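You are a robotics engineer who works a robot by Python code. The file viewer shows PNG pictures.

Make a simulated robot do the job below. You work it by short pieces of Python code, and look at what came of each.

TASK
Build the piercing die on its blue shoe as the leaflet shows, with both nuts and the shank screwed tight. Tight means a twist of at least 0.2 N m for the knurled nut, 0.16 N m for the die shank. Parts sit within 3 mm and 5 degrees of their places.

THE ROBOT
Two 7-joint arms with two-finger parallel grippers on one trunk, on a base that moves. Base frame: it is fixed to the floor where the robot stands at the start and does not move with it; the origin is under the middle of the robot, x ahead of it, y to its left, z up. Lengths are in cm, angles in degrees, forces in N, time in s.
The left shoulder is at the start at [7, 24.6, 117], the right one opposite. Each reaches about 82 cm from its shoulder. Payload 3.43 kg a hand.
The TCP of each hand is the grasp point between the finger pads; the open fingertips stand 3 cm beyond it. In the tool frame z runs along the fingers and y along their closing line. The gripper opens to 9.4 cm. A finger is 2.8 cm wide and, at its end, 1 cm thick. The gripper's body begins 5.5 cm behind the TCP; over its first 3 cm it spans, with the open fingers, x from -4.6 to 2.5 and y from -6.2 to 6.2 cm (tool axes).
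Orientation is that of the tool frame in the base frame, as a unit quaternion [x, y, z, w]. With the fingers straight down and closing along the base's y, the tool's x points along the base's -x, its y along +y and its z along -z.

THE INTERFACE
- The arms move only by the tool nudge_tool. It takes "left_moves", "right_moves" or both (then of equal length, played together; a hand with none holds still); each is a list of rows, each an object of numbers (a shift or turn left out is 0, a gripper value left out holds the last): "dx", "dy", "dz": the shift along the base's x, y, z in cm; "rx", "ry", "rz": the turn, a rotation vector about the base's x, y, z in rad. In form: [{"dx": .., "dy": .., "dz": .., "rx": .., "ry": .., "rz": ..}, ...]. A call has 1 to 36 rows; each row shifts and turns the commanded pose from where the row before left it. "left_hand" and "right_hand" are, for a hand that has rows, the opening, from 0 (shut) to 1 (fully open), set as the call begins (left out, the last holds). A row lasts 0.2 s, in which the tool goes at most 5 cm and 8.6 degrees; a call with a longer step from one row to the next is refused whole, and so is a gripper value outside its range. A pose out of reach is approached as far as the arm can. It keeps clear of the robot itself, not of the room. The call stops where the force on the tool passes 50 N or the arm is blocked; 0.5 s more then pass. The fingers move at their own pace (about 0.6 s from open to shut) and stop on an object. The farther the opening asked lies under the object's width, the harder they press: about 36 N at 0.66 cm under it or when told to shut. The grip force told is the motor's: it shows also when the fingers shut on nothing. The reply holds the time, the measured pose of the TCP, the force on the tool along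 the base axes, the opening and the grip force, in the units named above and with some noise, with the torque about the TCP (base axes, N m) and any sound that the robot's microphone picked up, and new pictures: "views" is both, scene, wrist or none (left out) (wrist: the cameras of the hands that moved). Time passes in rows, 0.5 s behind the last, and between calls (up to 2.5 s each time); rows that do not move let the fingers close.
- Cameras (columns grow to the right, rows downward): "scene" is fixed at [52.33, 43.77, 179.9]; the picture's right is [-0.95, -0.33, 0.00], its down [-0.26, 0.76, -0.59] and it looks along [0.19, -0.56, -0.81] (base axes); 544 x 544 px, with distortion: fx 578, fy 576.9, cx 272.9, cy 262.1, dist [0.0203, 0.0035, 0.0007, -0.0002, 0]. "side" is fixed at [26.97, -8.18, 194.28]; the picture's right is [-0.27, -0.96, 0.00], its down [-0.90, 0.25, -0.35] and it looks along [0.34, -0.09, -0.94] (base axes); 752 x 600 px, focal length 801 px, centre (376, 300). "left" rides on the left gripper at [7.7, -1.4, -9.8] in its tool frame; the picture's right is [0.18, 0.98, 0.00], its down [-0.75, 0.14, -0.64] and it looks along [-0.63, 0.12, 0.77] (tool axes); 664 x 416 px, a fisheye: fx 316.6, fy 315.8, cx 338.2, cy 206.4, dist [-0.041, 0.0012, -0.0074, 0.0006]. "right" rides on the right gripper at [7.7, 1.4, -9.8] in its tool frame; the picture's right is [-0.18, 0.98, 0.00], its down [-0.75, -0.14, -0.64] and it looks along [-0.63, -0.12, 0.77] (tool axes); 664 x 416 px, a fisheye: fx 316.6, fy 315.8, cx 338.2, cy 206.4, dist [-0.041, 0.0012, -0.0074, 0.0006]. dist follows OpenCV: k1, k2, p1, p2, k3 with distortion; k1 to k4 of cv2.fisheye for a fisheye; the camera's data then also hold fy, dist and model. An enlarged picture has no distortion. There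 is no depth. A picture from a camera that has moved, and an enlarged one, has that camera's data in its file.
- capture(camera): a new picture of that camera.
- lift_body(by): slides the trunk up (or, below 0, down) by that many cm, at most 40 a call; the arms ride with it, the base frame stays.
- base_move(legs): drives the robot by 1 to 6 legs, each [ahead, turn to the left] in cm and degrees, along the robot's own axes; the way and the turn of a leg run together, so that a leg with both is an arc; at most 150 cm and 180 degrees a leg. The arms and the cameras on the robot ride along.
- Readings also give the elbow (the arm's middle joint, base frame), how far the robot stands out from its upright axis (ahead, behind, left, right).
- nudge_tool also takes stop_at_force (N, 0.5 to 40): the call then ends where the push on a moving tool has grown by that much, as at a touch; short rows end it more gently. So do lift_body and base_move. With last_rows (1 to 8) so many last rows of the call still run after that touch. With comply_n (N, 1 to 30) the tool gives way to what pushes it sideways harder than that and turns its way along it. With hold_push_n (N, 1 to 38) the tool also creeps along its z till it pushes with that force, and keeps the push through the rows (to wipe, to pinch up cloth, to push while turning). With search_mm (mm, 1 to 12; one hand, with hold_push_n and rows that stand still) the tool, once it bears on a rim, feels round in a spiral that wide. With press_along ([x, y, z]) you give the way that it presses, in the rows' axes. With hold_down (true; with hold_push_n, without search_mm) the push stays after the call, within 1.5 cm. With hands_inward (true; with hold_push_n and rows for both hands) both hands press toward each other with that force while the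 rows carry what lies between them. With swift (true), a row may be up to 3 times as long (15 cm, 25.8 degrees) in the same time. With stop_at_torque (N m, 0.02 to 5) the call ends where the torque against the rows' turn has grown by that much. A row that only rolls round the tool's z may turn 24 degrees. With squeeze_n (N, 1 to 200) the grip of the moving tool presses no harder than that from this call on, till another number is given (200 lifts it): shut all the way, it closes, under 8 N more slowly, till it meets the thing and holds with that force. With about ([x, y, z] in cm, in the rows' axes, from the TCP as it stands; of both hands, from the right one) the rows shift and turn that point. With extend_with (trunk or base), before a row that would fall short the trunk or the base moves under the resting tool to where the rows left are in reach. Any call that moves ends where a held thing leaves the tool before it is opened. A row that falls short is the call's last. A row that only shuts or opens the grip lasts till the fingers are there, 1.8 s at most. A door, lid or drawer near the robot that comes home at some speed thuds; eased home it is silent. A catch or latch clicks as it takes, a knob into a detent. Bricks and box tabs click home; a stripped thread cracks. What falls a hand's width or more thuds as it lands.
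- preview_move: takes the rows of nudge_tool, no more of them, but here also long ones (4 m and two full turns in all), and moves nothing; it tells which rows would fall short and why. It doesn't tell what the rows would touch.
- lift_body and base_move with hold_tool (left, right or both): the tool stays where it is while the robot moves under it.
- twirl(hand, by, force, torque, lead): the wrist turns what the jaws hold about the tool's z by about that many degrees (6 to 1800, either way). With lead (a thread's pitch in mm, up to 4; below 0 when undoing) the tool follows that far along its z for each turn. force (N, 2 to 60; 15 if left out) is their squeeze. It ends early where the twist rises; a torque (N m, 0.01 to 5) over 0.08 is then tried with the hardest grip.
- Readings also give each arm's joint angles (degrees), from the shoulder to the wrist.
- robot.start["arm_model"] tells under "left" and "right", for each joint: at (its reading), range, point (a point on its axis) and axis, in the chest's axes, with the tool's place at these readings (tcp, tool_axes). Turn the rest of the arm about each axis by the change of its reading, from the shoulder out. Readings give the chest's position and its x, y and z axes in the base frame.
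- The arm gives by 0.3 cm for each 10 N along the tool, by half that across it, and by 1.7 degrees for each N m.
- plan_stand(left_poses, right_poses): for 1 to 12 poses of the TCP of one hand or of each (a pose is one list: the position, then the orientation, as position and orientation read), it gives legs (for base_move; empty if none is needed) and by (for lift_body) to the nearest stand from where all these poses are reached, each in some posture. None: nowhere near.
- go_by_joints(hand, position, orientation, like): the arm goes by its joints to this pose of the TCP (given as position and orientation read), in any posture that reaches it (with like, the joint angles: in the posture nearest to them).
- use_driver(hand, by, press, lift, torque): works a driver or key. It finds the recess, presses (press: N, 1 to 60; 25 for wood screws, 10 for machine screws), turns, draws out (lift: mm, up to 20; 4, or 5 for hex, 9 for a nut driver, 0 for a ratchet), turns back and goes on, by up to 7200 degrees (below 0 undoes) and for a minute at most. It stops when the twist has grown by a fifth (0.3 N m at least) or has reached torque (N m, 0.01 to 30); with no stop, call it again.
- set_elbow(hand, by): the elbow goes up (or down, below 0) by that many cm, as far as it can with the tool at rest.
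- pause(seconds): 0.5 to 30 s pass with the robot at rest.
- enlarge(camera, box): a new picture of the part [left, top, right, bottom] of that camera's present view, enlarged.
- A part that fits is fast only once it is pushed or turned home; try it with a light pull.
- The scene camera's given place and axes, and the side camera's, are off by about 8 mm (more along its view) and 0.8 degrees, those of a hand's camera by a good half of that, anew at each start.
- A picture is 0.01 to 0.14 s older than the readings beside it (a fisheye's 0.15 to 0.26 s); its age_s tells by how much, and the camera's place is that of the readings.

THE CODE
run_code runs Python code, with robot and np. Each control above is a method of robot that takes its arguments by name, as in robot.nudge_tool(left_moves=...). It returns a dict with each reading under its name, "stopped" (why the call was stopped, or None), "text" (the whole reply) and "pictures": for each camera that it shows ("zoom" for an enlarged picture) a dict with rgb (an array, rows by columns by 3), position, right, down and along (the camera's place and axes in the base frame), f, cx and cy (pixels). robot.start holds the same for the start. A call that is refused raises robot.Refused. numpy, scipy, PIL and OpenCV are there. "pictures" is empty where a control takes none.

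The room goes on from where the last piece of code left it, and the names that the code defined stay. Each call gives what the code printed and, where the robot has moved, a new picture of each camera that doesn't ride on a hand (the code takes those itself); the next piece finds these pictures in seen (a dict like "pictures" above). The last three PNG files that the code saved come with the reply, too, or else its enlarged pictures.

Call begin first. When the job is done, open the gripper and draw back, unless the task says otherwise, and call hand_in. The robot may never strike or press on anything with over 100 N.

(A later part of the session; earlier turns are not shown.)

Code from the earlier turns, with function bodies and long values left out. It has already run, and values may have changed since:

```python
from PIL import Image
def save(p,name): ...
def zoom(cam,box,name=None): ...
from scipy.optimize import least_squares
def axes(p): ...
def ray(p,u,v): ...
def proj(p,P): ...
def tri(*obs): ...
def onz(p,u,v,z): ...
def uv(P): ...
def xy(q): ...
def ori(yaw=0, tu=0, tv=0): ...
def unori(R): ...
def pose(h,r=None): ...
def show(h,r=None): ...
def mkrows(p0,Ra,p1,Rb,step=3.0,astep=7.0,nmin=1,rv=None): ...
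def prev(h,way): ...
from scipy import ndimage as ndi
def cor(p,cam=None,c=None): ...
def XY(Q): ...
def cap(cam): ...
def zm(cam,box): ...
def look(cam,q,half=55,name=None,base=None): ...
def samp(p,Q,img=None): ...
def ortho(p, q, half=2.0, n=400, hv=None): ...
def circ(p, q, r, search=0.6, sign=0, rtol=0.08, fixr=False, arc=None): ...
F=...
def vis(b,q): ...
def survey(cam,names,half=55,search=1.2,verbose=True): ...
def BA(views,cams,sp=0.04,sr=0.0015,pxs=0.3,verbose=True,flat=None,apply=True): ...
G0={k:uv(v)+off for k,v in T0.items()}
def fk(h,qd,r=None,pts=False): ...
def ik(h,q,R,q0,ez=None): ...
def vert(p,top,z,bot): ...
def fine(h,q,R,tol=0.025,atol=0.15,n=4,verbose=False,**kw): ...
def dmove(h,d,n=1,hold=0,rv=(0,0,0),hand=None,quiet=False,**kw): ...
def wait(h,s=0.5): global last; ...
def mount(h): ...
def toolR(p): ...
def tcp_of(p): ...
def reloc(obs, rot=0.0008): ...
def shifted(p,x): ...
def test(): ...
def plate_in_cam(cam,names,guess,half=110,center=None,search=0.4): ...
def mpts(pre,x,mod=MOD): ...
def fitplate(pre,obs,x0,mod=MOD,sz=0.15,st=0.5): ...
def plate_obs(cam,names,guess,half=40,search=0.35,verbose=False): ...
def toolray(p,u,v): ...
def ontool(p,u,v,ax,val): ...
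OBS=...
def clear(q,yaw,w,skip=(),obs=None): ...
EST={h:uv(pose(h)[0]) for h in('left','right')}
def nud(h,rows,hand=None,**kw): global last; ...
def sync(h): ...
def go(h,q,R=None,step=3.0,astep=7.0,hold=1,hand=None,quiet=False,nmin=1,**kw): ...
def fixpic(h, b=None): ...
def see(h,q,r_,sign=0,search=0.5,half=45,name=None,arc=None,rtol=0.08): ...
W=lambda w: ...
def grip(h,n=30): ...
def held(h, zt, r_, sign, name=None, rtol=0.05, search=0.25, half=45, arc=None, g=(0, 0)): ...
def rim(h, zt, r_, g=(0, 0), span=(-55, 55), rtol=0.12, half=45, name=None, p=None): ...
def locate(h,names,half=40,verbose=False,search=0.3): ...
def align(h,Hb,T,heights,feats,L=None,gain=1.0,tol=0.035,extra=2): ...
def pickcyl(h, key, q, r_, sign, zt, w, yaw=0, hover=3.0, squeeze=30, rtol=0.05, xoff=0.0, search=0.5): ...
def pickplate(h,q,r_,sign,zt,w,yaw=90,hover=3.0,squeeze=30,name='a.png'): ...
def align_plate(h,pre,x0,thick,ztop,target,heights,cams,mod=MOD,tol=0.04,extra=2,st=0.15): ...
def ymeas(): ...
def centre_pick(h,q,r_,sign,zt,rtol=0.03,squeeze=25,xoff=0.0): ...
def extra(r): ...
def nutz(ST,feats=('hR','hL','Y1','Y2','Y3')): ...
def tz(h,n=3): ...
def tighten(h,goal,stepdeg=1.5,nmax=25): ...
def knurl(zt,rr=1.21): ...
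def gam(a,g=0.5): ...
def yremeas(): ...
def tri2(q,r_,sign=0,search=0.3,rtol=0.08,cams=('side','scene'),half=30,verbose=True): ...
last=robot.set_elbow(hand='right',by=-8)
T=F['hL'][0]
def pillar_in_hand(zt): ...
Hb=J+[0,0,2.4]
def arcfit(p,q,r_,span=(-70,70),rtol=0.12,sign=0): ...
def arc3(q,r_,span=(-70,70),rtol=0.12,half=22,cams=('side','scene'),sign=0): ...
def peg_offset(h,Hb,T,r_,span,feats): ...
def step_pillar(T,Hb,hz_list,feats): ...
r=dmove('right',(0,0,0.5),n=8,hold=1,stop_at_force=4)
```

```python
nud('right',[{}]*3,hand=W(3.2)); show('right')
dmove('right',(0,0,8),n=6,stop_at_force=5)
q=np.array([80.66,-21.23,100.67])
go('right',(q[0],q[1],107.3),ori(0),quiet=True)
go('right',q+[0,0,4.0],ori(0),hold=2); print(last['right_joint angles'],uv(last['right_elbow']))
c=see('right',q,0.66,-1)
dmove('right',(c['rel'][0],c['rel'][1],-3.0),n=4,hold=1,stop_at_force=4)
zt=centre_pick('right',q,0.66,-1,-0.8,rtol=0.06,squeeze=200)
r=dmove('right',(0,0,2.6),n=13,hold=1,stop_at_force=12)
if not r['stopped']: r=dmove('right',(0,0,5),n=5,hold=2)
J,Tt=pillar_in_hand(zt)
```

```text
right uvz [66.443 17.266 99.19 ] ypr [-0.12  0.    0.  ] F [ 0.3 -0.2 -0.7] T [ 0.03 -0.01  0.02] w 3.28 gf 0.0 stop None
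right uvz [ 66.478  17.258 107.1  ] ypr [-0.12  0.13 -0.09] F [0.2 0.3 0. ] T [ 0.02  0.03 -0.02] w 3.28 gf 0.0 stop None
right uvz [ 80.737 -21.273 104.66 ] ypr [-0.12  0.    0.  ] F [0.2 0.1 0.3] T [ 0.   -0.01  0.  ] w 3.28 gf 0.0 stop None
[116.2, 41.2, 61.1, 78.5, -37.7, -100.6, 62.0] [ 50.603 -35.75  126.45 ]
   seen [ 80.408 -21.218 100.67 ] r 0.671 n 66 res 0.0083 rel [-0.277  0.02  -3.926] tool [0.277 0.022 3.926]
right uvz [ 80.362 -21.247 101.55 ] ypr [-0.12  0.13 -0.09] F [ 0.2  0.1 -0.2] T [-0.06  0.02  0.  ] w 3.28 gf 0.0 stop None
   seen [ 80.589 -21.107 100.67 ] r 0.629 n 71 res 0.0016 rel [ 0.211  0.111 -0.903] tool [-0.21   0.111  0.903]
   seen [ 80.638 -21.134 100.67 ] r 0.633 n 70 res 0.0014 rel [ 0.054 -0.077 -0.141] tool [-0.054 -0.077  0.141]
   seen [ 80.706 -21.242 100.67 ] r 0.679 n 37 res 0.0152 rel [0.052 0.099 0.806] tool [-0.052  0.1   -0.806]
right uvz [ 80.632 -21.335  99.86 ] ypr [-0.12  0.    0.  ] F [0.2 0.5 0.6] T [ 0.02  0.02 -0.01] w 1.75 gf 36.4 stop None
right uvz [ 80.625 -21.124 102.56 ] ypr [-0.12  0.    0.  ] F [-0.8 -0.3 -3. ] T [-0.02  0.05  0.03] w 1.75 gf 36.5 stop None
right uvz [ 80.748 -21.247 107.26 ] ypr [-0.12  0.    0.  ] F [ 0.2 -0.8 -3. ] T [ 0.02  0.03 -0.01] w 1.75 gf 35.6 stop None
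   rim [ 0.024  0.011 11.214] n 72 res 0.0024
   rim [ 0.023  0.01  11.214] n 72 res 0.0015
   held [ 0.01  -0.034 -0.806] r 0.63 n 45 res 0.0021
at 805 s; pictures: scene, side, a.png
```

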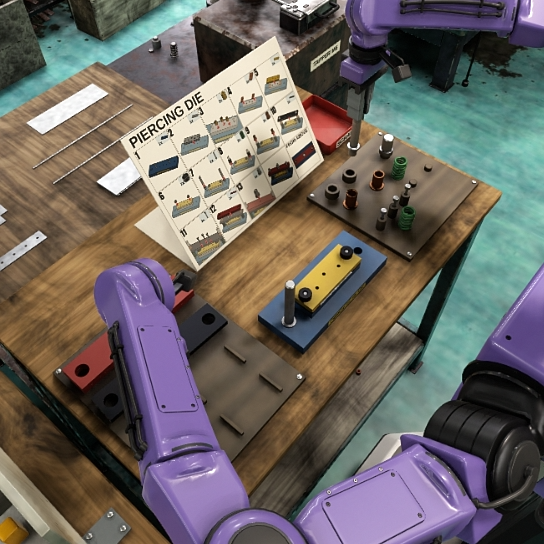

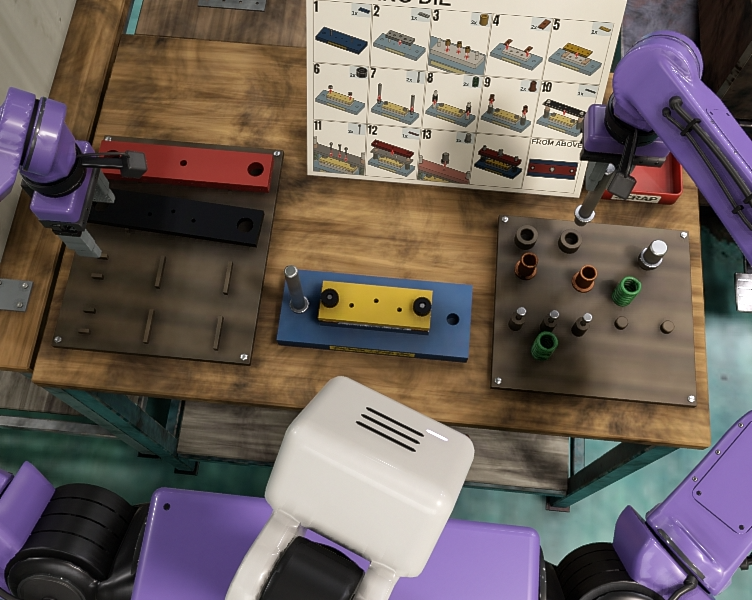

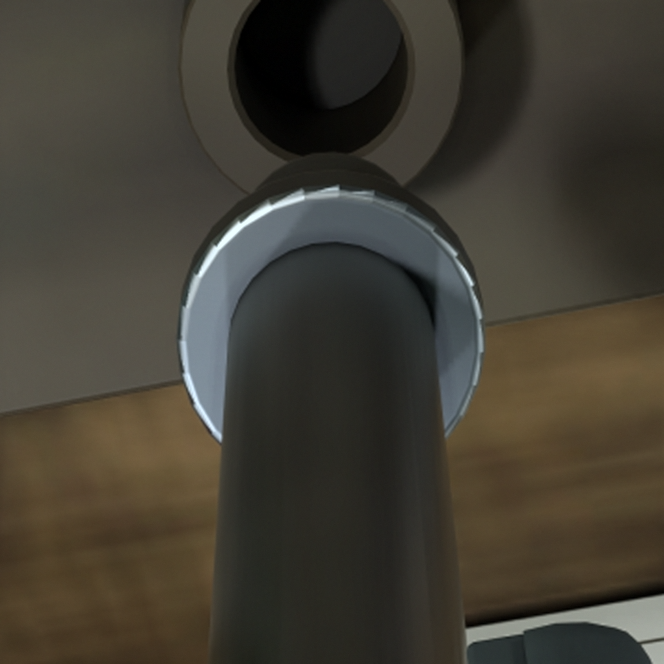

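```python
del OBS['pil2']; OBS['ph2']=[(80.66,-21.2,1.6,88.2)]
T=F['hR'][0]; Hb=J+[0,0,2.4]
go('right',(T[0],T[1],108.3),ori(0),quiet=True)
go('right',(T[0],T[1],103.3),ori(0),hold=2,stop_at_force=4)
e=step_pillar(T,Hb,[1.4,0.8,0.35],['Y1','Y2','Y3'])
p=look('scene',T+[0,0,1],22,'b.png'); p=look('right',T+[0,0,1],35,'c.png')
```

```text
right uvz [ 66.562  -4.612 103.38 ] ypr [-0.12  0.02 -0.11] F [ 0.1 -0.2 -3.3] T [-0.02 -0.02  0.01] w 1.75 gf 36.0 stop None
   located [ 66.486  -4.636 103.461] [-0.13 -0.03 -0.05] ['Y1', 'Y2', 'Y3'] maxres 0.14 shift [-0.031  0.01   0.105]
  rim-based offset [-0.088  0.09   2.306] rim shift [-0.005 -0.024  0.   ] 72 0.0024
   arc3 [66.485 -4.655 92.184] [0.019, 0.019] [(64, 0.0092), (62, 0.0059)]
  fixed-camera offset [-0.083  0.043  2.244]
   located [ 66.667  -4.733 102.616] [-0.03  0.13 -0.  ] ['Y1', 'Y2', 'Y3'] maxres 0.16 shift [-0.029 -0.017  0.111]
  rim-based offset [ 0.076 -0.     1.462] rim shift [0.    0.007 0.   ] 72 0.0026
   arc3 [66.682 -4.782 91.304] [0.056, 0.056] [(63, 0.0075), (55, 0.0065)]
  fixed-camera offset [ 0.114 -0.084  1.364]
   located [ 66.523  -4.672 102.09 ] [-0.06 -0.02 -0.09] ['Y1', 'Y2', 'Y3'] maxres 0.19 shift [0.035 0.015 0.145]
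  rim-based offset [-0.048  0.043  0.935] rim shift [ 0.002 -0.011  0.   ] 60 0.0023
   arc3 [66.497 -4.693 90.755] [0.002, 0.002] [(56, 0.0076), (49, 0.0049)]
  fixed-camera offset [-0.071  0.005  0.815]
   located [ 66.525  -4.703 101.433] [-0.01  0.1  -0.05] ['Y1', 'Y2', 'Y3'] maxres 0.13 shift [-0.046 -0.013  0.099]
  rim-based offset [-0.09   0.021  0.278] rim shift [0.035 0.008 0.   ] 69 0.0012
   arc3 [66.508 -4.694 90.203] [0.038, 0.038] [(66, 0.0098), (45, 0.0045)]
  fixed-camera offset [-0.06   0.004  0.262]
at 812 s; pictures: scene, side, b.png, c.png
```

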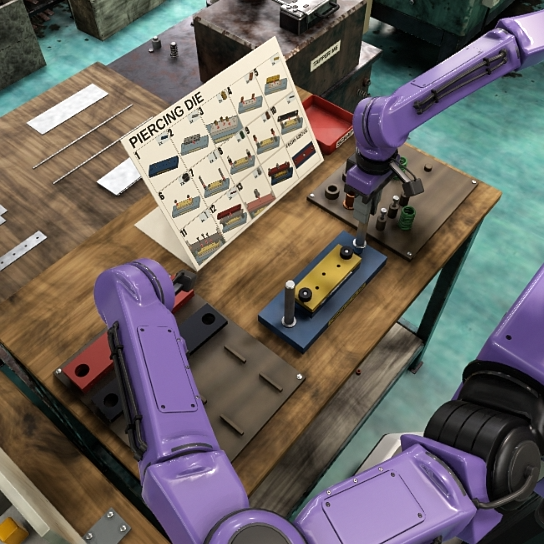

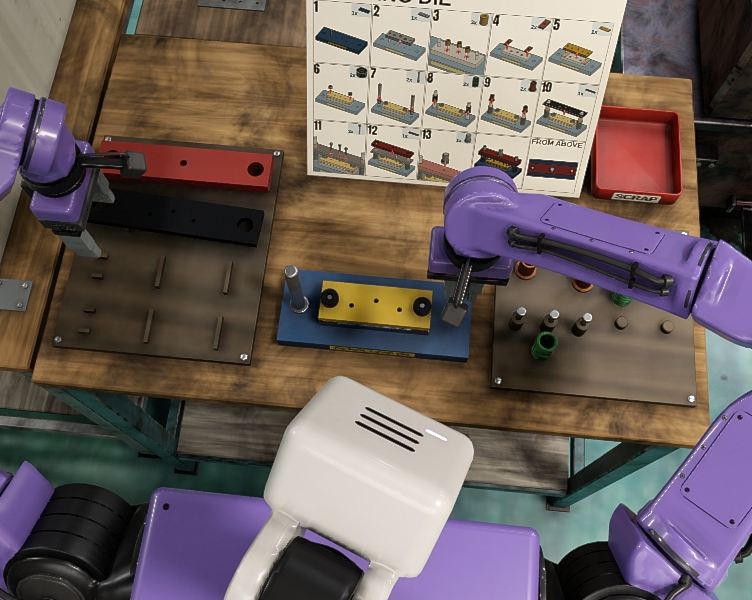

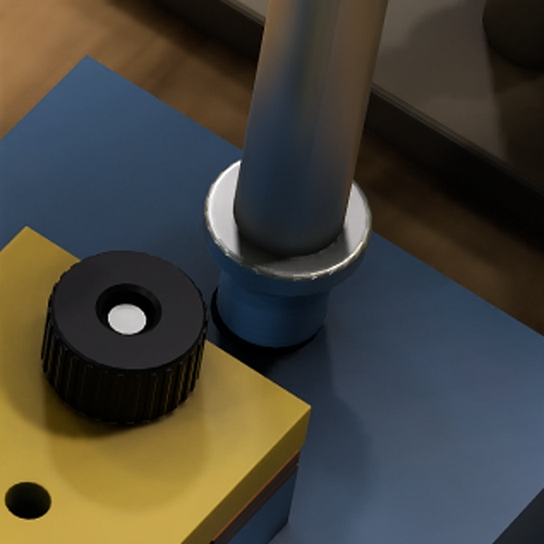

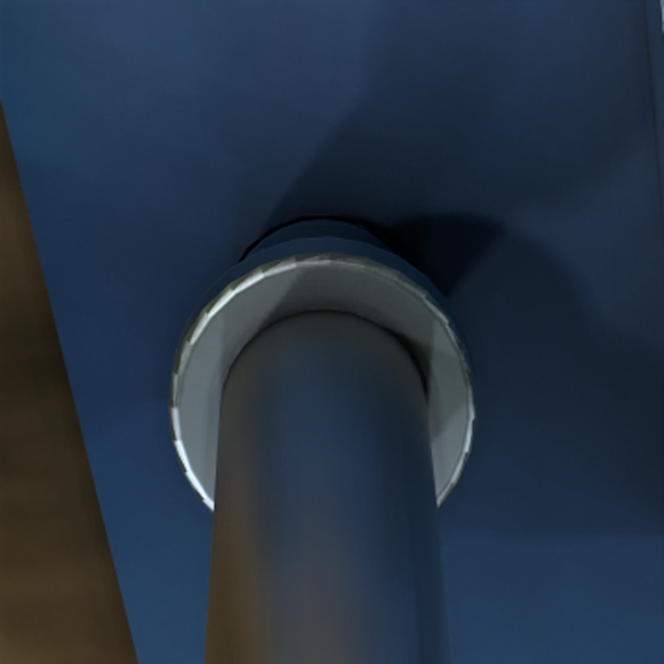

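```python
dmove('right',(0.06,-0.01,-0.1),n=1,hold=1,quiet=True)
r=dmove('right',(0.0,0,-0.8),n=10,hold=1,stop_at_force=6)
if not r['stopped']: r=dmove('right',(0,0,-1.7),n=14,hold=2,stop_at_force=8)
wait('right')
p=look('scene',T+[0,0,1],22,'b.png'); c=arcfit(p,np.r_[T[:2],88.05],0.9); print(c['q'])
```

```text
right uvz [ 66.772  -4.766 100.52 ] ypr [-0.12  0.    0.  ] F [ 0.2 -0.  -2. ] T [0.01 0.11 0.02] w 1.75 gf 36.0 stop None
  >> heard: snap
  >> stopped in row 15 (right hand): the force on the tool changed by as much as was asked; the commanded pose now lies on the row's line, as far along as the tool got
right uvz [66.611 -4.764 99.21 ] ypr [-0.12  0.02 -0.11] F [-0.3 -1.3 -2.8] T [-0.01 -0.    0.04] w 1.75 gf 36.2 stop stopped in row 15 (right hand): the force on the tool changed by as much as was asked; the commanded pose now lies on the row's line, as far along as the tool got
right uvz [66.62  -4.761 99.21 ] ypr [-0.12  0.02 -0.11] F [-1.4  0.6 -2.5] T [-0.02 -0.01  0.07] w 1.75 gf 36.5 stop None
[66.549 -4.704 88.05 ]
at 819 s; pictures: scene, side, b.png
```

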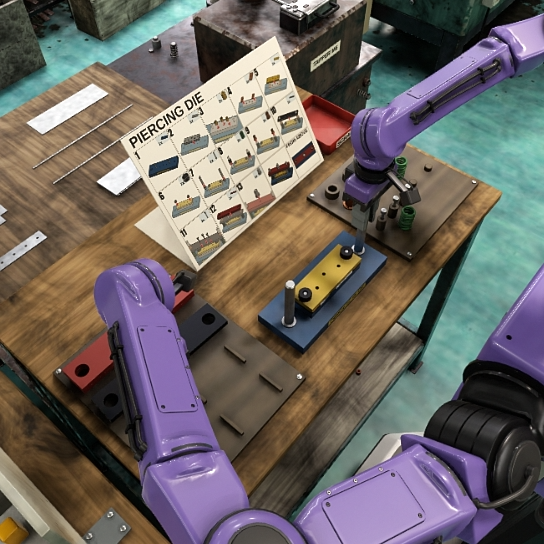

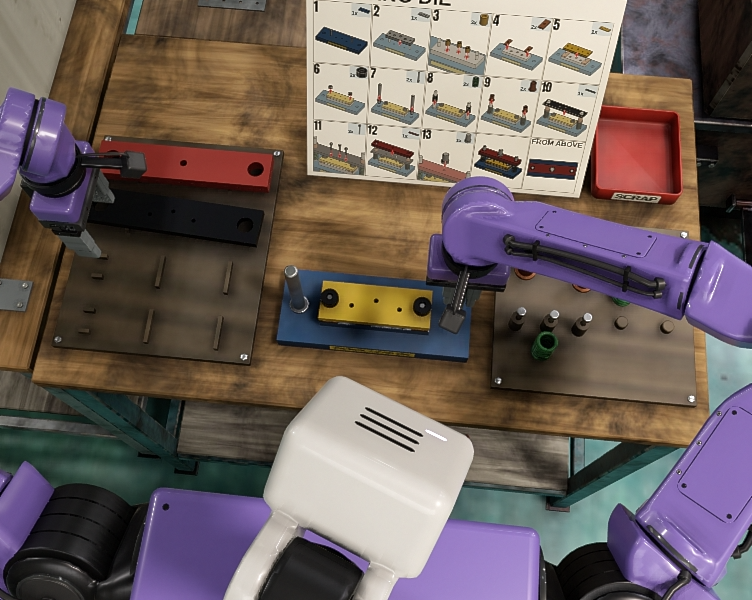

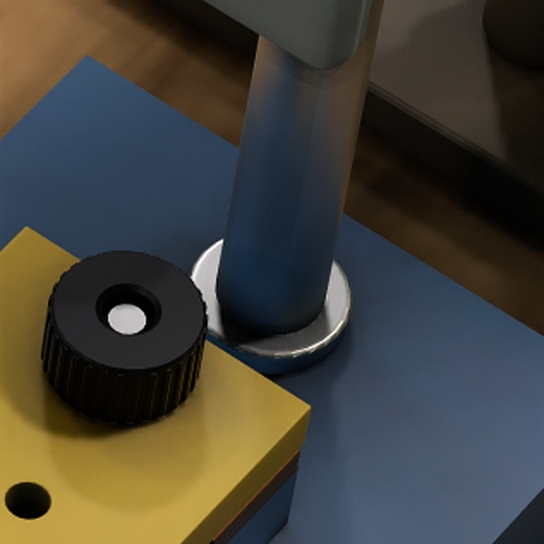

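```python
r=dmove('right',(0,0,0.5),n=8,hold=1,stop_at_force=4)
nud('right',[{}]*3,hand=W(4.4)); show('right')
dmove('right',(0,0,7),n=6,stop_at_force=5)
go('right',(68,-18,106),ori(0),quiet=True)
go('right',(70,-29,101),ori(0),hold=2); print(last['right_joint angles'])
PR=tri2(np.r_[F['hR'][0][:2],100.07],0.66,-1); PL=tri2(np.r_[F['hL'][0][:2],100.07],0.66,-1)
p=look('scene',G0['spr2']-[0,0,2.5],22,'a.png'); pS=p
p=look('right',G0['spr1']-[0,0,2],55,'b.png')
p=look('side',G0['spr2']-[0,0,2],25,'c.png')
```

```text
>> stopped in row 5 (right hand): the force on the tool changed by as much as was asked; the commanded pose now lies on the row's line, as far along as the tool got
right uvz [66.62  -4.761 99.21 ] ypr [-0.12  0.02 -0.11] F [-1.9  0.  -2. ] T [-0.04  0.02  0.01] w 1.75 gf 36.0 stop stopped in row 5 (right hand): the force on the tool changed by as much as was asked; the commanded pose now lies on the row's line, as far along as the tool got
right uvz [66.726 -4.73  99.29 ] ypr [-0.12  0.02 -0.11] F [-1.  -0.1 -0.2] T [-0.03 -0.01  0.02] w 4.35 gf 0.1 stop None
right uvz [ 66.7    -4.773 106.32 ] ypr [-0.12  0.02 -0.11] F [ 0.1 -0.4 -0.3] T [ 0.01 -0.01  0.01] w 4.35 gf 0.1 stop None
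right uvz [ 69.656 -28.821 100.97 ] ypr [-0.12  0.02 -0.11] F [0.2 0.4 0.6] T [-0.01 -0.01  0.01] w 4.35 gf 0.0 stop None
[124.5, 68.7, 54.6, 107.1, -48.2, -101.0, 65.0]
   tri [66.599 -4.788 99.982] [0.039, 0.039] [(np.float64(0.689), 71, 0.0092), (np.float64(0.656), 49, 0.01)]
   tri [66.562 17.109 99.797] [0.052, 0.052] [(np.float64(0.688), 39, 0.0134), (np.float64(0.705), 64, 0.0066)]
at 828 s; pictures: scene, side, a.png, b.png, c.png
```

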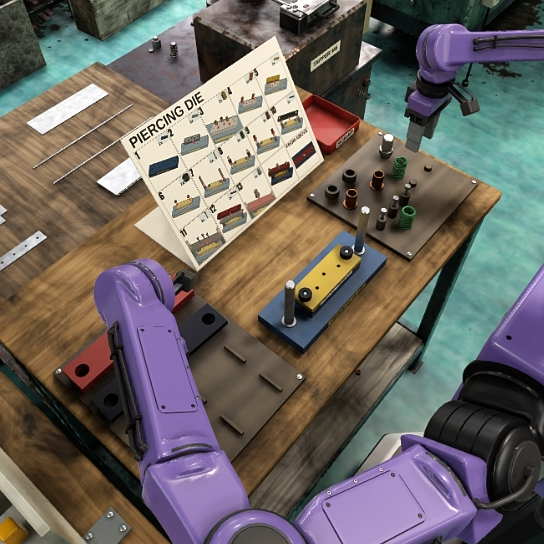

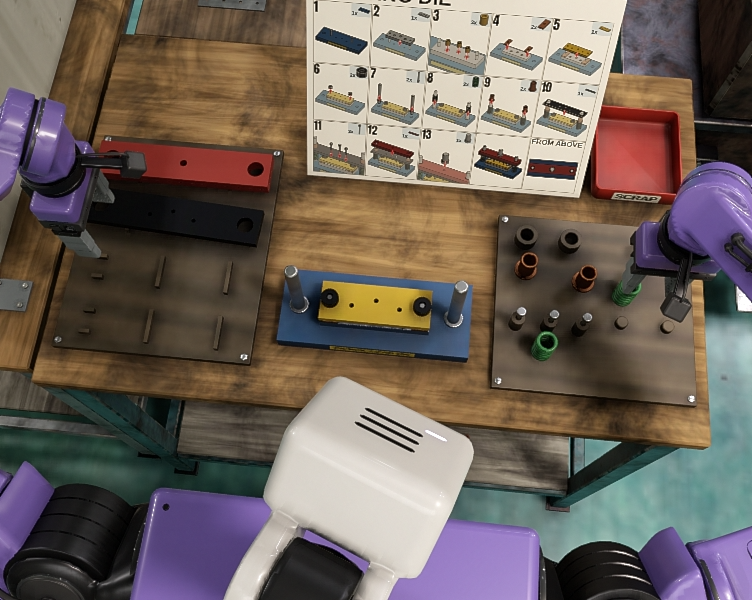

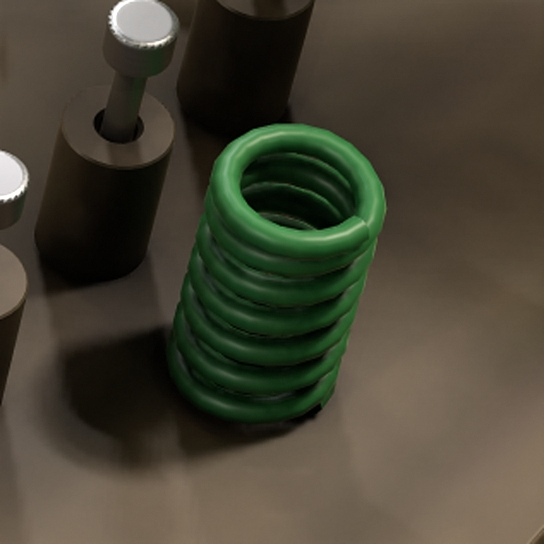

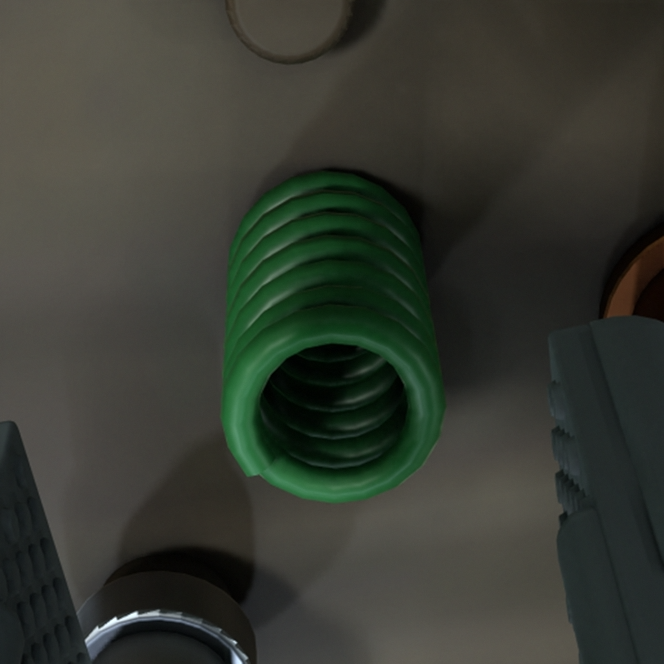

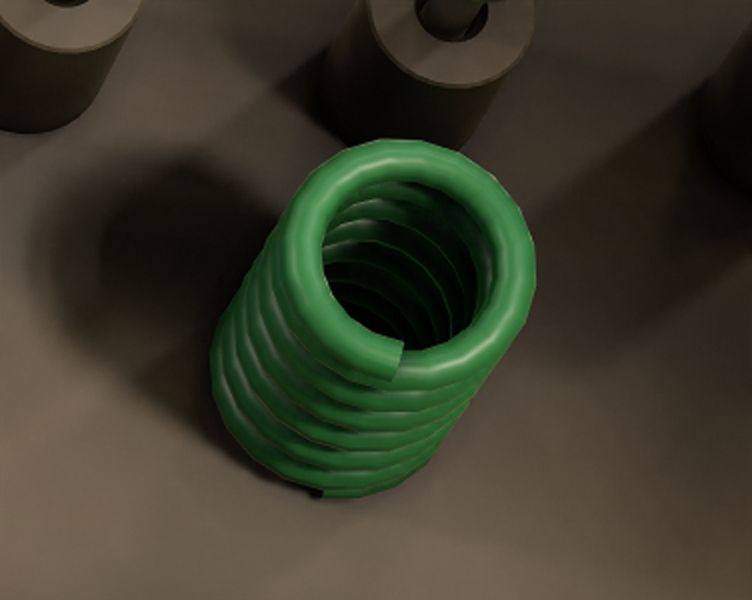

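```python
def gmask(p,q):
    a=p['rgb'].astype(float); m=(a[...,1]>1.35*a[...,0]+3)&(a[...,1]>1.15*a[...,2]+2)
    m=ndi.binary_opening(ndi.binary_fill_holes(ndi.binary_closing(m,iterations=2)),iterations=2)
    lb,n=ndi.label(m); c=proj(p,xy(q)).round().astype(int); k=lb[c[1],c[0]]
    if k==0: k=np.argmax(np.bincount(lb.ravel())[1:])+1
    return lb==k
DIRS=np.stack([np.cos(np.linspace(0,2*np.pi,36,endpoint=False)),np.sin(np.linspace(0,2*np.pi,36,endpoint=False))])
def spring_fit(q,cams=('side','scene'),fix=None,z0=86.25):
    D=[]
    for cam in cams:
        qq=np.array([q[0],q[1],z0+2.6]); p=look(cam,qq,28 if cam in('side','scene') else 60); m=gmask(p,qq); ys,xs=np.nonzero(m)
        D.append((p,(np.stack([xs,ys],1)@DIRS).max(0)+0.5))
    a=np.linspace(0,2*np.pi,48,endpoint=False); b=np.linspace(0,2*np.pi,12,endpoint=False); A,B=np.meshgrid(a,b)
    def f(x):
        R_,h_=(x[2],x[3]) if fix is None else fix
        out=[]; w=0.24; rr=R_-w+w*np.cos(B)
        P=np.concatenate([np.stack([x[0]+rr*np.cos(A),x[1]+rr*np.sin(A),z+w*np.sin(B)],-1).reshape(-1,3) for z in(z0+w,z0+h_-w)])
        for p,s in D: out.append(((proj(p,XY(P))@DIRS).max(0)-s)*np.linalg.norm(p['position']-xy(q))/p['f'])
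        return np.concatenate(out)
    o=least_squares(f,[q[0],q[1],1.55,5.1],loss='soft_l1',f_scale=0.03); print('   spring',o.x,np.abs(o.fun).mean().round(3)); return o.x
s2=spring_fit(G0['spr2']); s1=spring_fit(G0['spr1'],cams=('scene','right'))
for k,s in(('spr1',s1),('spr2',s2)):
    print(k,[(y,clear((s[0],s[1],92.7),y,4.2,[k])) for y in (-45,0,45,90)])
Image.new('RGB',(8,8)).save('a.png')
```

```text
spring [ 63.378 -17.458   1.459   4.831] 0.023
   spring [ 72.699 -28.908   1.477   4.763] 0.033
spr1 [(-45, (1.41, 'bush2')), (0, (1.45, 'bush2')), (45, (1.88, 'shank')), (90, (1.91, 'shank'))]
spr2 [(-45, (0.76, 'hold1')), (0, (1.47, 'hold0')), (45, (0.1, 'hold1')), (90, (0.04, 'pun2'))]
at 828 s; pictures: a.png
```

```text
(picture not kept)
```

```python
def pick_spring(key,s):
    q=np.array([s[0],s[1],90.8])
    go('right',(s[0],s[1],99),ori(0),hand=W(4.3),quiet=True)
    go('right',(s[0],s[1],95),ori(0),hold=2,stop_at_force=4)
    c=see('right',q,1.0,1,0.4,half=55)
    d=c['rel'] if c and np.linalg.norm(c['q']-q)<0.3 else q-EST['right']
    r=dmove('right',(d[0],d[1],92.5-EST['right'][2]),n=5,hold=2,stop_at_force=4); assert not r['stopped']
    c=see('right',q,1.0,1,0.4,half=55,name='a.png'); zt=c['tool'][2]
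    grip('right',12)
    dmove('right',(0,0,0.6),n=2,hold=2); held('right',zt,1.0,1,half=55)
    dmove('right',(0,0,8),n=6,hold=1)
    H=held('right',zt,1.0,1,half=55,name='b.png'); Hb=rim('right',zt+4.3,1.47,g=H[:2],span=(-50,50),rtol=0.2,half=55)
    del OBS[key]; return zt,H,Hb
zt,H,Hb=pick_spring('spr1',s1)
```

```text
right uvz [ 72.696 -28.886  94.94 ] ypr [-0.12  0.02 -0.11] F [-0.6 -0.1 -0.6] T [0.   0.   0.02] w 4.35 gf 0.1 stop None
   seen [ 72.859 -28.929  90.8  ] r 0.984 n 68 res 0.0083 rel [ 0.147 -0.037 -4.142] tool [-0.147 -0.024  4.143]
right uvz [ 72.951 -29.13   92.4  ] ypr [-0.12  0.02 -0.11] F [0.3 0.1 0. ] T [-0.05 -0.02 -0.01] w 4.35 gf 0.1 stop None
   seen [ 72.838 -28.935  90.8  ] r 0.986 n 61 res 0.01 rel [-0.116  0.11  -1.641] tool [0.119 0.11  1.641]
right uvz [ 72.91  -29.136  92.42 ] ypr [-0.12  0.02 -0.11] F [-0.2 -0.5  0.6] T [-0.02  0.   -0.02] w 2.75 gf 10.9 stop None
right uvz [ 72.888 -28.994  93.01 ] ypr [-0.   -0.11 -0.02] F [-0.  -0.5 -0.6] T [ 0.01  0.   -0.01] w 2.75 gf 10.6 stop None
   held [0.107 0.027 1.641] r 1.005 n 54 res 0.0094
right uvz [ 72.986 -29.053 101.15 ] ypr [-0.   -0.11 -0.02] F [ 0.9 -0.3 -1.1] T [-0.03  0.01  0.01] w 2.75 gf 10.0 stop None
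   held [0.085 0.02  1.641] r 1.007 n 59 res 0.0087
   rim [ 0.156 -0.021  5.941] n 72 res 0.0069
at 838 s; pictures: scene, side, a.png, b.png
```

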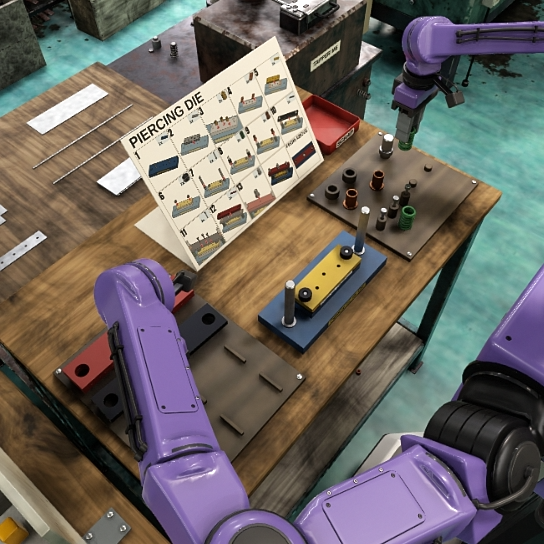

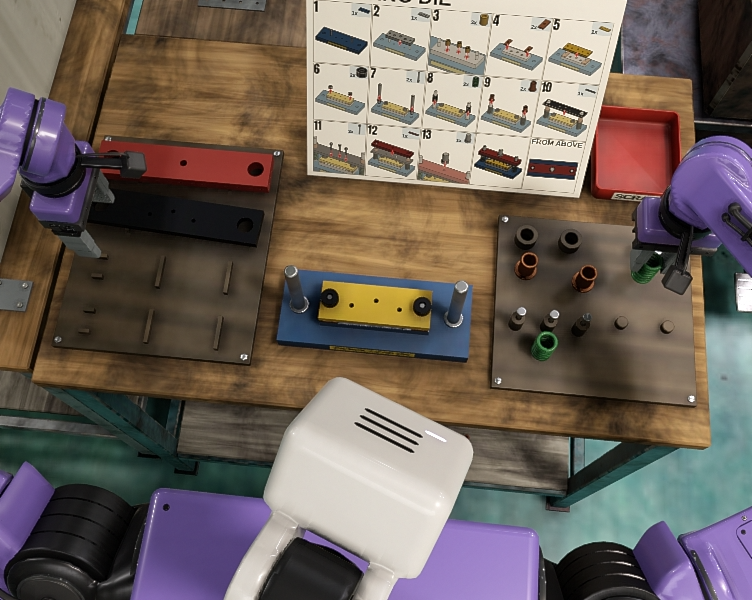

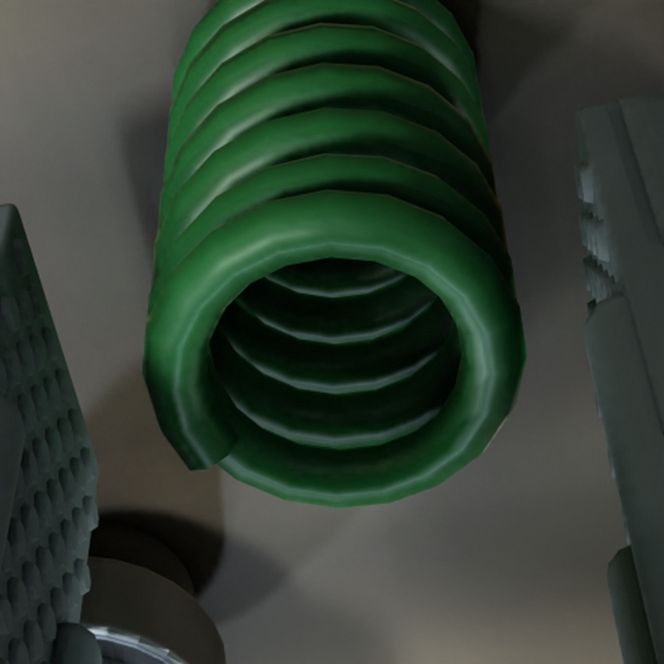

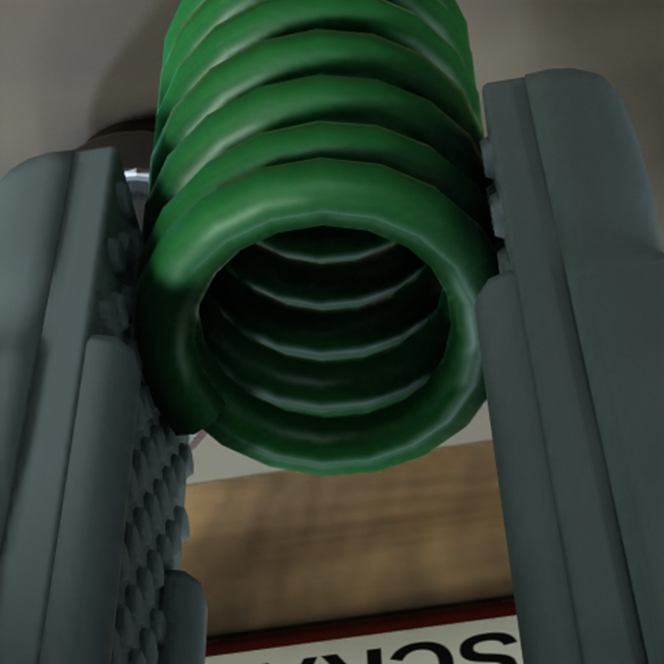

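```python
PLt=np.r_[F['hL'][0][:2],100.07]; PRt=np.r_[F['hR'][0][:2],100.07]
Hb=np.array([0.18,-0.02,6.19])
go('right',(72.9,-29,109.2),ori(0),quiet=True)
go('right',(PLt[0]+0.18,PLt[1],109.2),ori(0),quiet=True); print(last['right_joint angles'],uv(last['right_elbow']))
go('right',(PLt[0]+0.18,PLt[1],108.0),ori(0),hold=2,stop_at_force=3)
c=see('right',PLt,0.635,-1,0.3,rtol=0.04,name='c.png')
e=align('right',Hb,PLt,[0.9,0.35],['Y1','Y2','Y3'],tol=0.06)
p=look('scene',PLt+[0,0,1],25,'a.png'); p=look('side',PLt+[0,0,1],30,'b.png')
```

```text
[124.5, -5.3, 69.5, 75.7, -21.6, -94.8, 98.9] [ 53.242 -13.382 132.7  ]
right uvz [ 66.676  17.356 107.95 ] ypr [-0.    0.13 -0.09] F [ 0.4 -0.6 -0.2] T [ 0.01 -0.02  0.01] w 2.75 gf 10.4 stop None
   seen [ 66.83  17.58 100.07] r 0.626 n 50 res 0.0073 rel [ 0.184  0.297 -7.863] tool [-0.202  0.304  7.862]
   located [ 66.651  17.303 107.941] [-0.01 -0.06  0.12] ['Y1', 'Y2', 'Y3'] maxres 0.15 shift [0.004 0.015 0.007]
  offset [-0.082 -0.003  1.681]
   located [ 66.713  17.306 107.226] [-0.02 -0.07 -0.09] ['Y1', 'Y2', 'Y3'] maxres 0.28 shift [-0.007 -0.036 -0.017]
  offset [ 0.003 -0.001  0.966]
   located [ 66.79   17.382 106.684] [-0.02 -0.11  0.05] ['Y1', 'Y2', 'Y3'] maxres 0.29 shift [ 0.015 -0.013  0.034]
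  offset [0.064 0.071 0.425]
   located [ 66.768  17.294 106.526] [ 0.07 -0.17  0.01] ['Y1', 'Y2', 'Y3'] maxres 0.23 shift [ 0.017  0.108 -0.101]
  offset [ 0.048 -0.024  0.266]
at 847 s; pictures: scene, side, c.png, a.png, b.png
```

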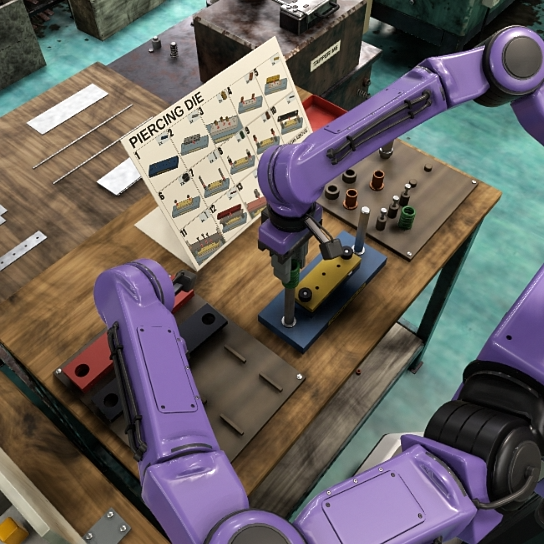

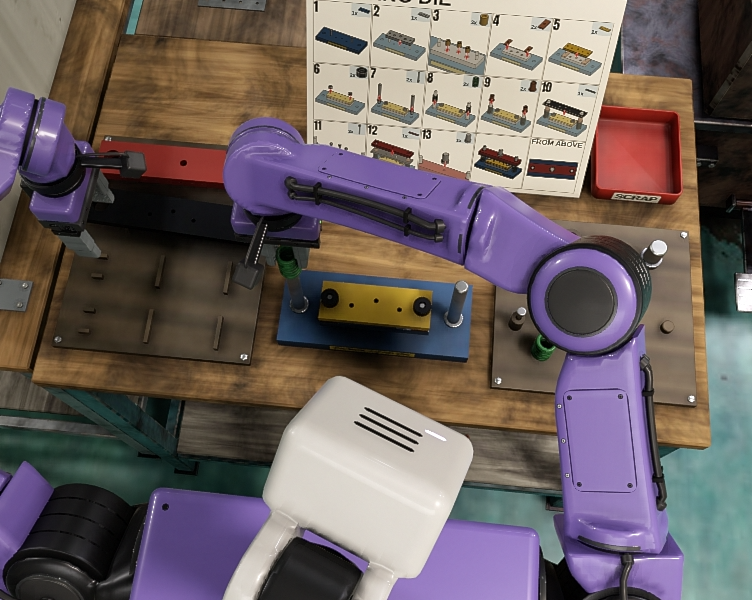

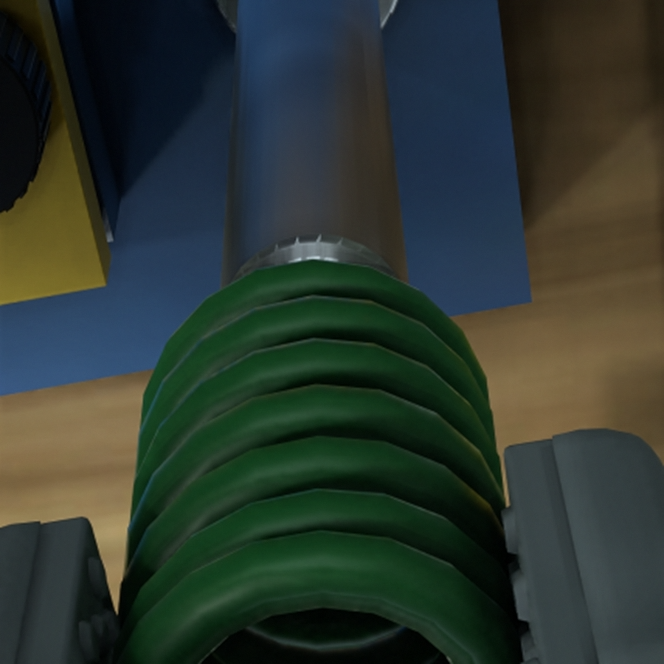

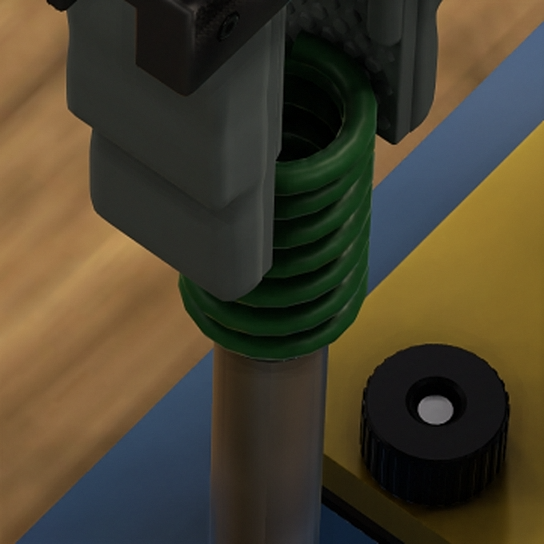

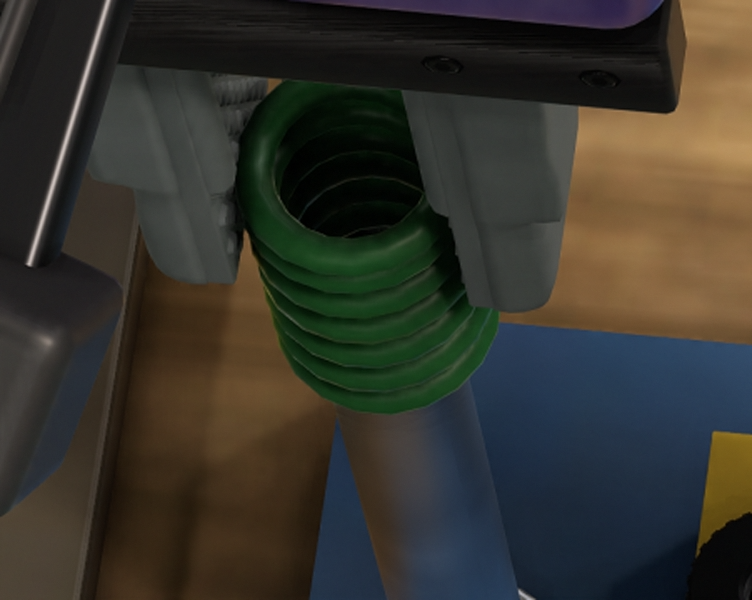

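```python
r=dmove('right',(-0.02,0,-1.5),n=10,hold=1,stop_at_force=3)
if not r['stopped']: r=dmove('right',(0,0,-5),n=12,hold=1,stop_at_force=4)
if not r['stopped']: r=dmove('right',(0,0,95.25-EST['right'][2]),n=14,hold=2,stop_at_force=4)
save(cap('right'),'a.png'); p=look('scene',PLt-[0,0,8],35,'b.png')
```

```text
right uvz [ 66.746  17.287 105.01 ] ypr [-0.12 -0.09 -0.13] F [-0.5  1.3 -0.2] T [ 0.01 -0.01  0.01] w 2.75 gf 11.1 stop None
right uvz [ 66.642  17.279 100.08 ] ypr [-0.12  0.02 -0.11] F [0.7 0.4 0.4] T [-0.    0.01  0.  ] w 2.75 gf 10.8 stop None
right uvz [66.705 17.475 95.32 ] ypr [-0.12  0.02 -0.11] F [ 0.4  0.1 -0.5] T [ 0.01  0.   -0.01] w 2.75 gf 11.0 stop None
at 856 s; pictures: scene, side, a.png, b.png
```

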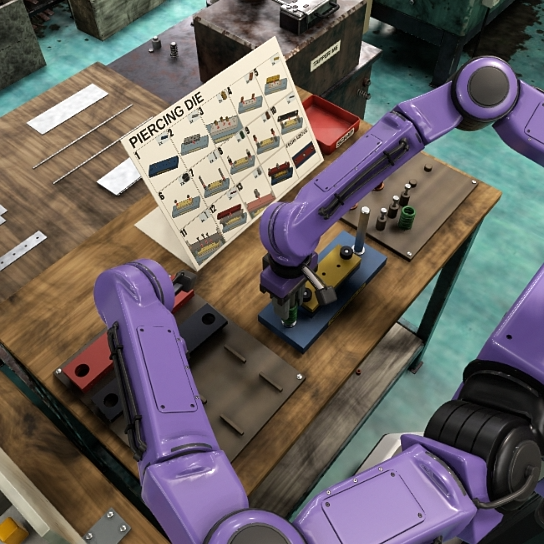

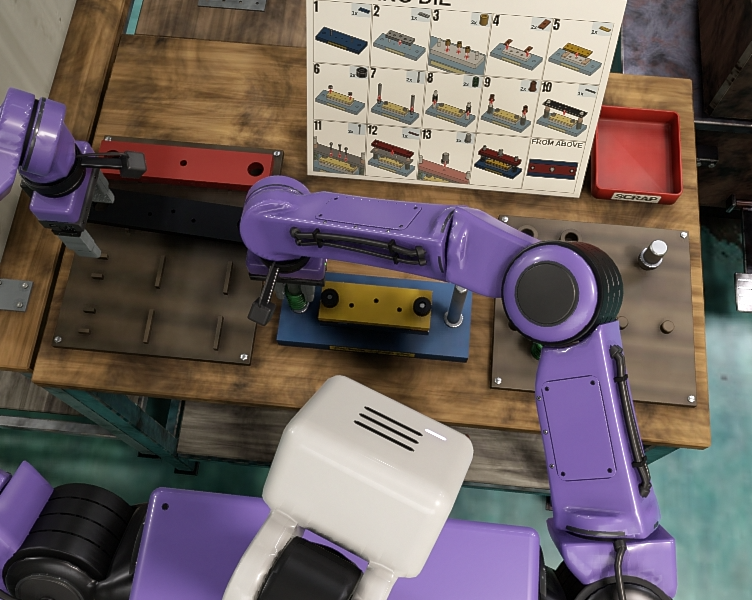

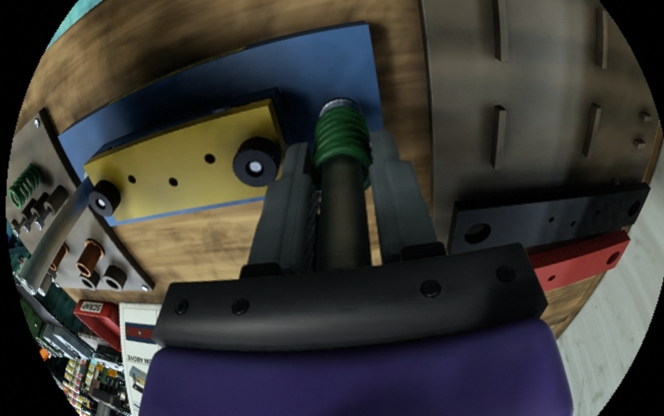

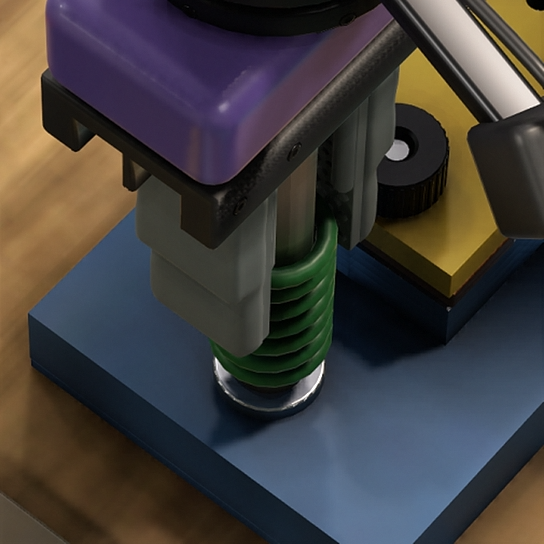

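```python
nud('right',[{}]*4,hand=W(3.8))
r=dmove('right',(0,0,12),n=8,stop_at_force=4); assert not r['stopped']
go('right',(s2[0],s2[1],107.2),ori(0),quiet=True); print(last['right_joint angles'],uv(last['right_elbow']))
p=look('scene',PLt-[0,0,9],30,'c.png')
zt,H,Hb=pick_spring('spr2',s2)
```

```text
right uvz [ 66.655  17.327 107.26 ] ypr [0.47 0.   0.  ] F [-0.4  0.4 -0.4] T [-0.    0.01 -0.03] w 3.77 gf 0.0 stop None
[138.6, 59.7, 52.6, 122.2, -36.1, -101.2, 84.4] [ 41.159 -42.567 128.49 ]
right uvz [ 63.321 -17.41   94.78 ] ypr [-0.   -0.02  0.11] F [ 0.3 -0.6  0.1] T [-0.03 -0.01 -0.03] w 4.27 gf 0.1 stop None
   seen [ 63.459 -17.487  90.8  ] r 1.001 n 56 res 0.0112 rel [ 0.105 -0.026 -4.073] tool [-0.119 -0.02   4.073]
right uvz [ 63.447 -17.318  92.55 ] ypr [-0.   -0.04  0.23] F [-0.4 -0.5 -0.1] T [0.02 0.02 0.  ] w 4.27 gf 0.1 stop None
   seen [ 63.508 -17.515  90.8  ] r 1.009 n 58 res 0.0154 rel [ 0.061 -0.143 -1.716] tool [-0.065 -0.141  1.716]
right uvz [ 63.433 -17.366  92.53 ] ypr [-0.   -0.04  0.23] F [0.3 0.4 0.3] T [ 0.   -0.01 -0.01] w 2.89 gf 9.8 stop None
right uvz [ 63.415 -17.513  92.96 ] ypr [-0.   -0.04  0.23] F [ 0.3  0.2 -0.3] T [ 0.02 -0.02  0.  ] w 2.89 gf 9.9 stop None
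   held [-0.086 -0.059  1.716] r 1.015 n 47 res 0.0081
right uvz [ 63.471 -17.298 101.15 ] ypr [-0.   -0.04  0.23] F [-0.8 -0.9 -0.6] T [-0.04 -0.04  0.01] w 2.89 gf 9.9 stop None
   held [-0.122 -0.074  1.716] r 0.996 n 50 res 0.01
   rim [-0.06  -0.039  6.016] n 72 res 0.0068
at 875 s; pictures: scene, side, c.png, a.png, b.png
```

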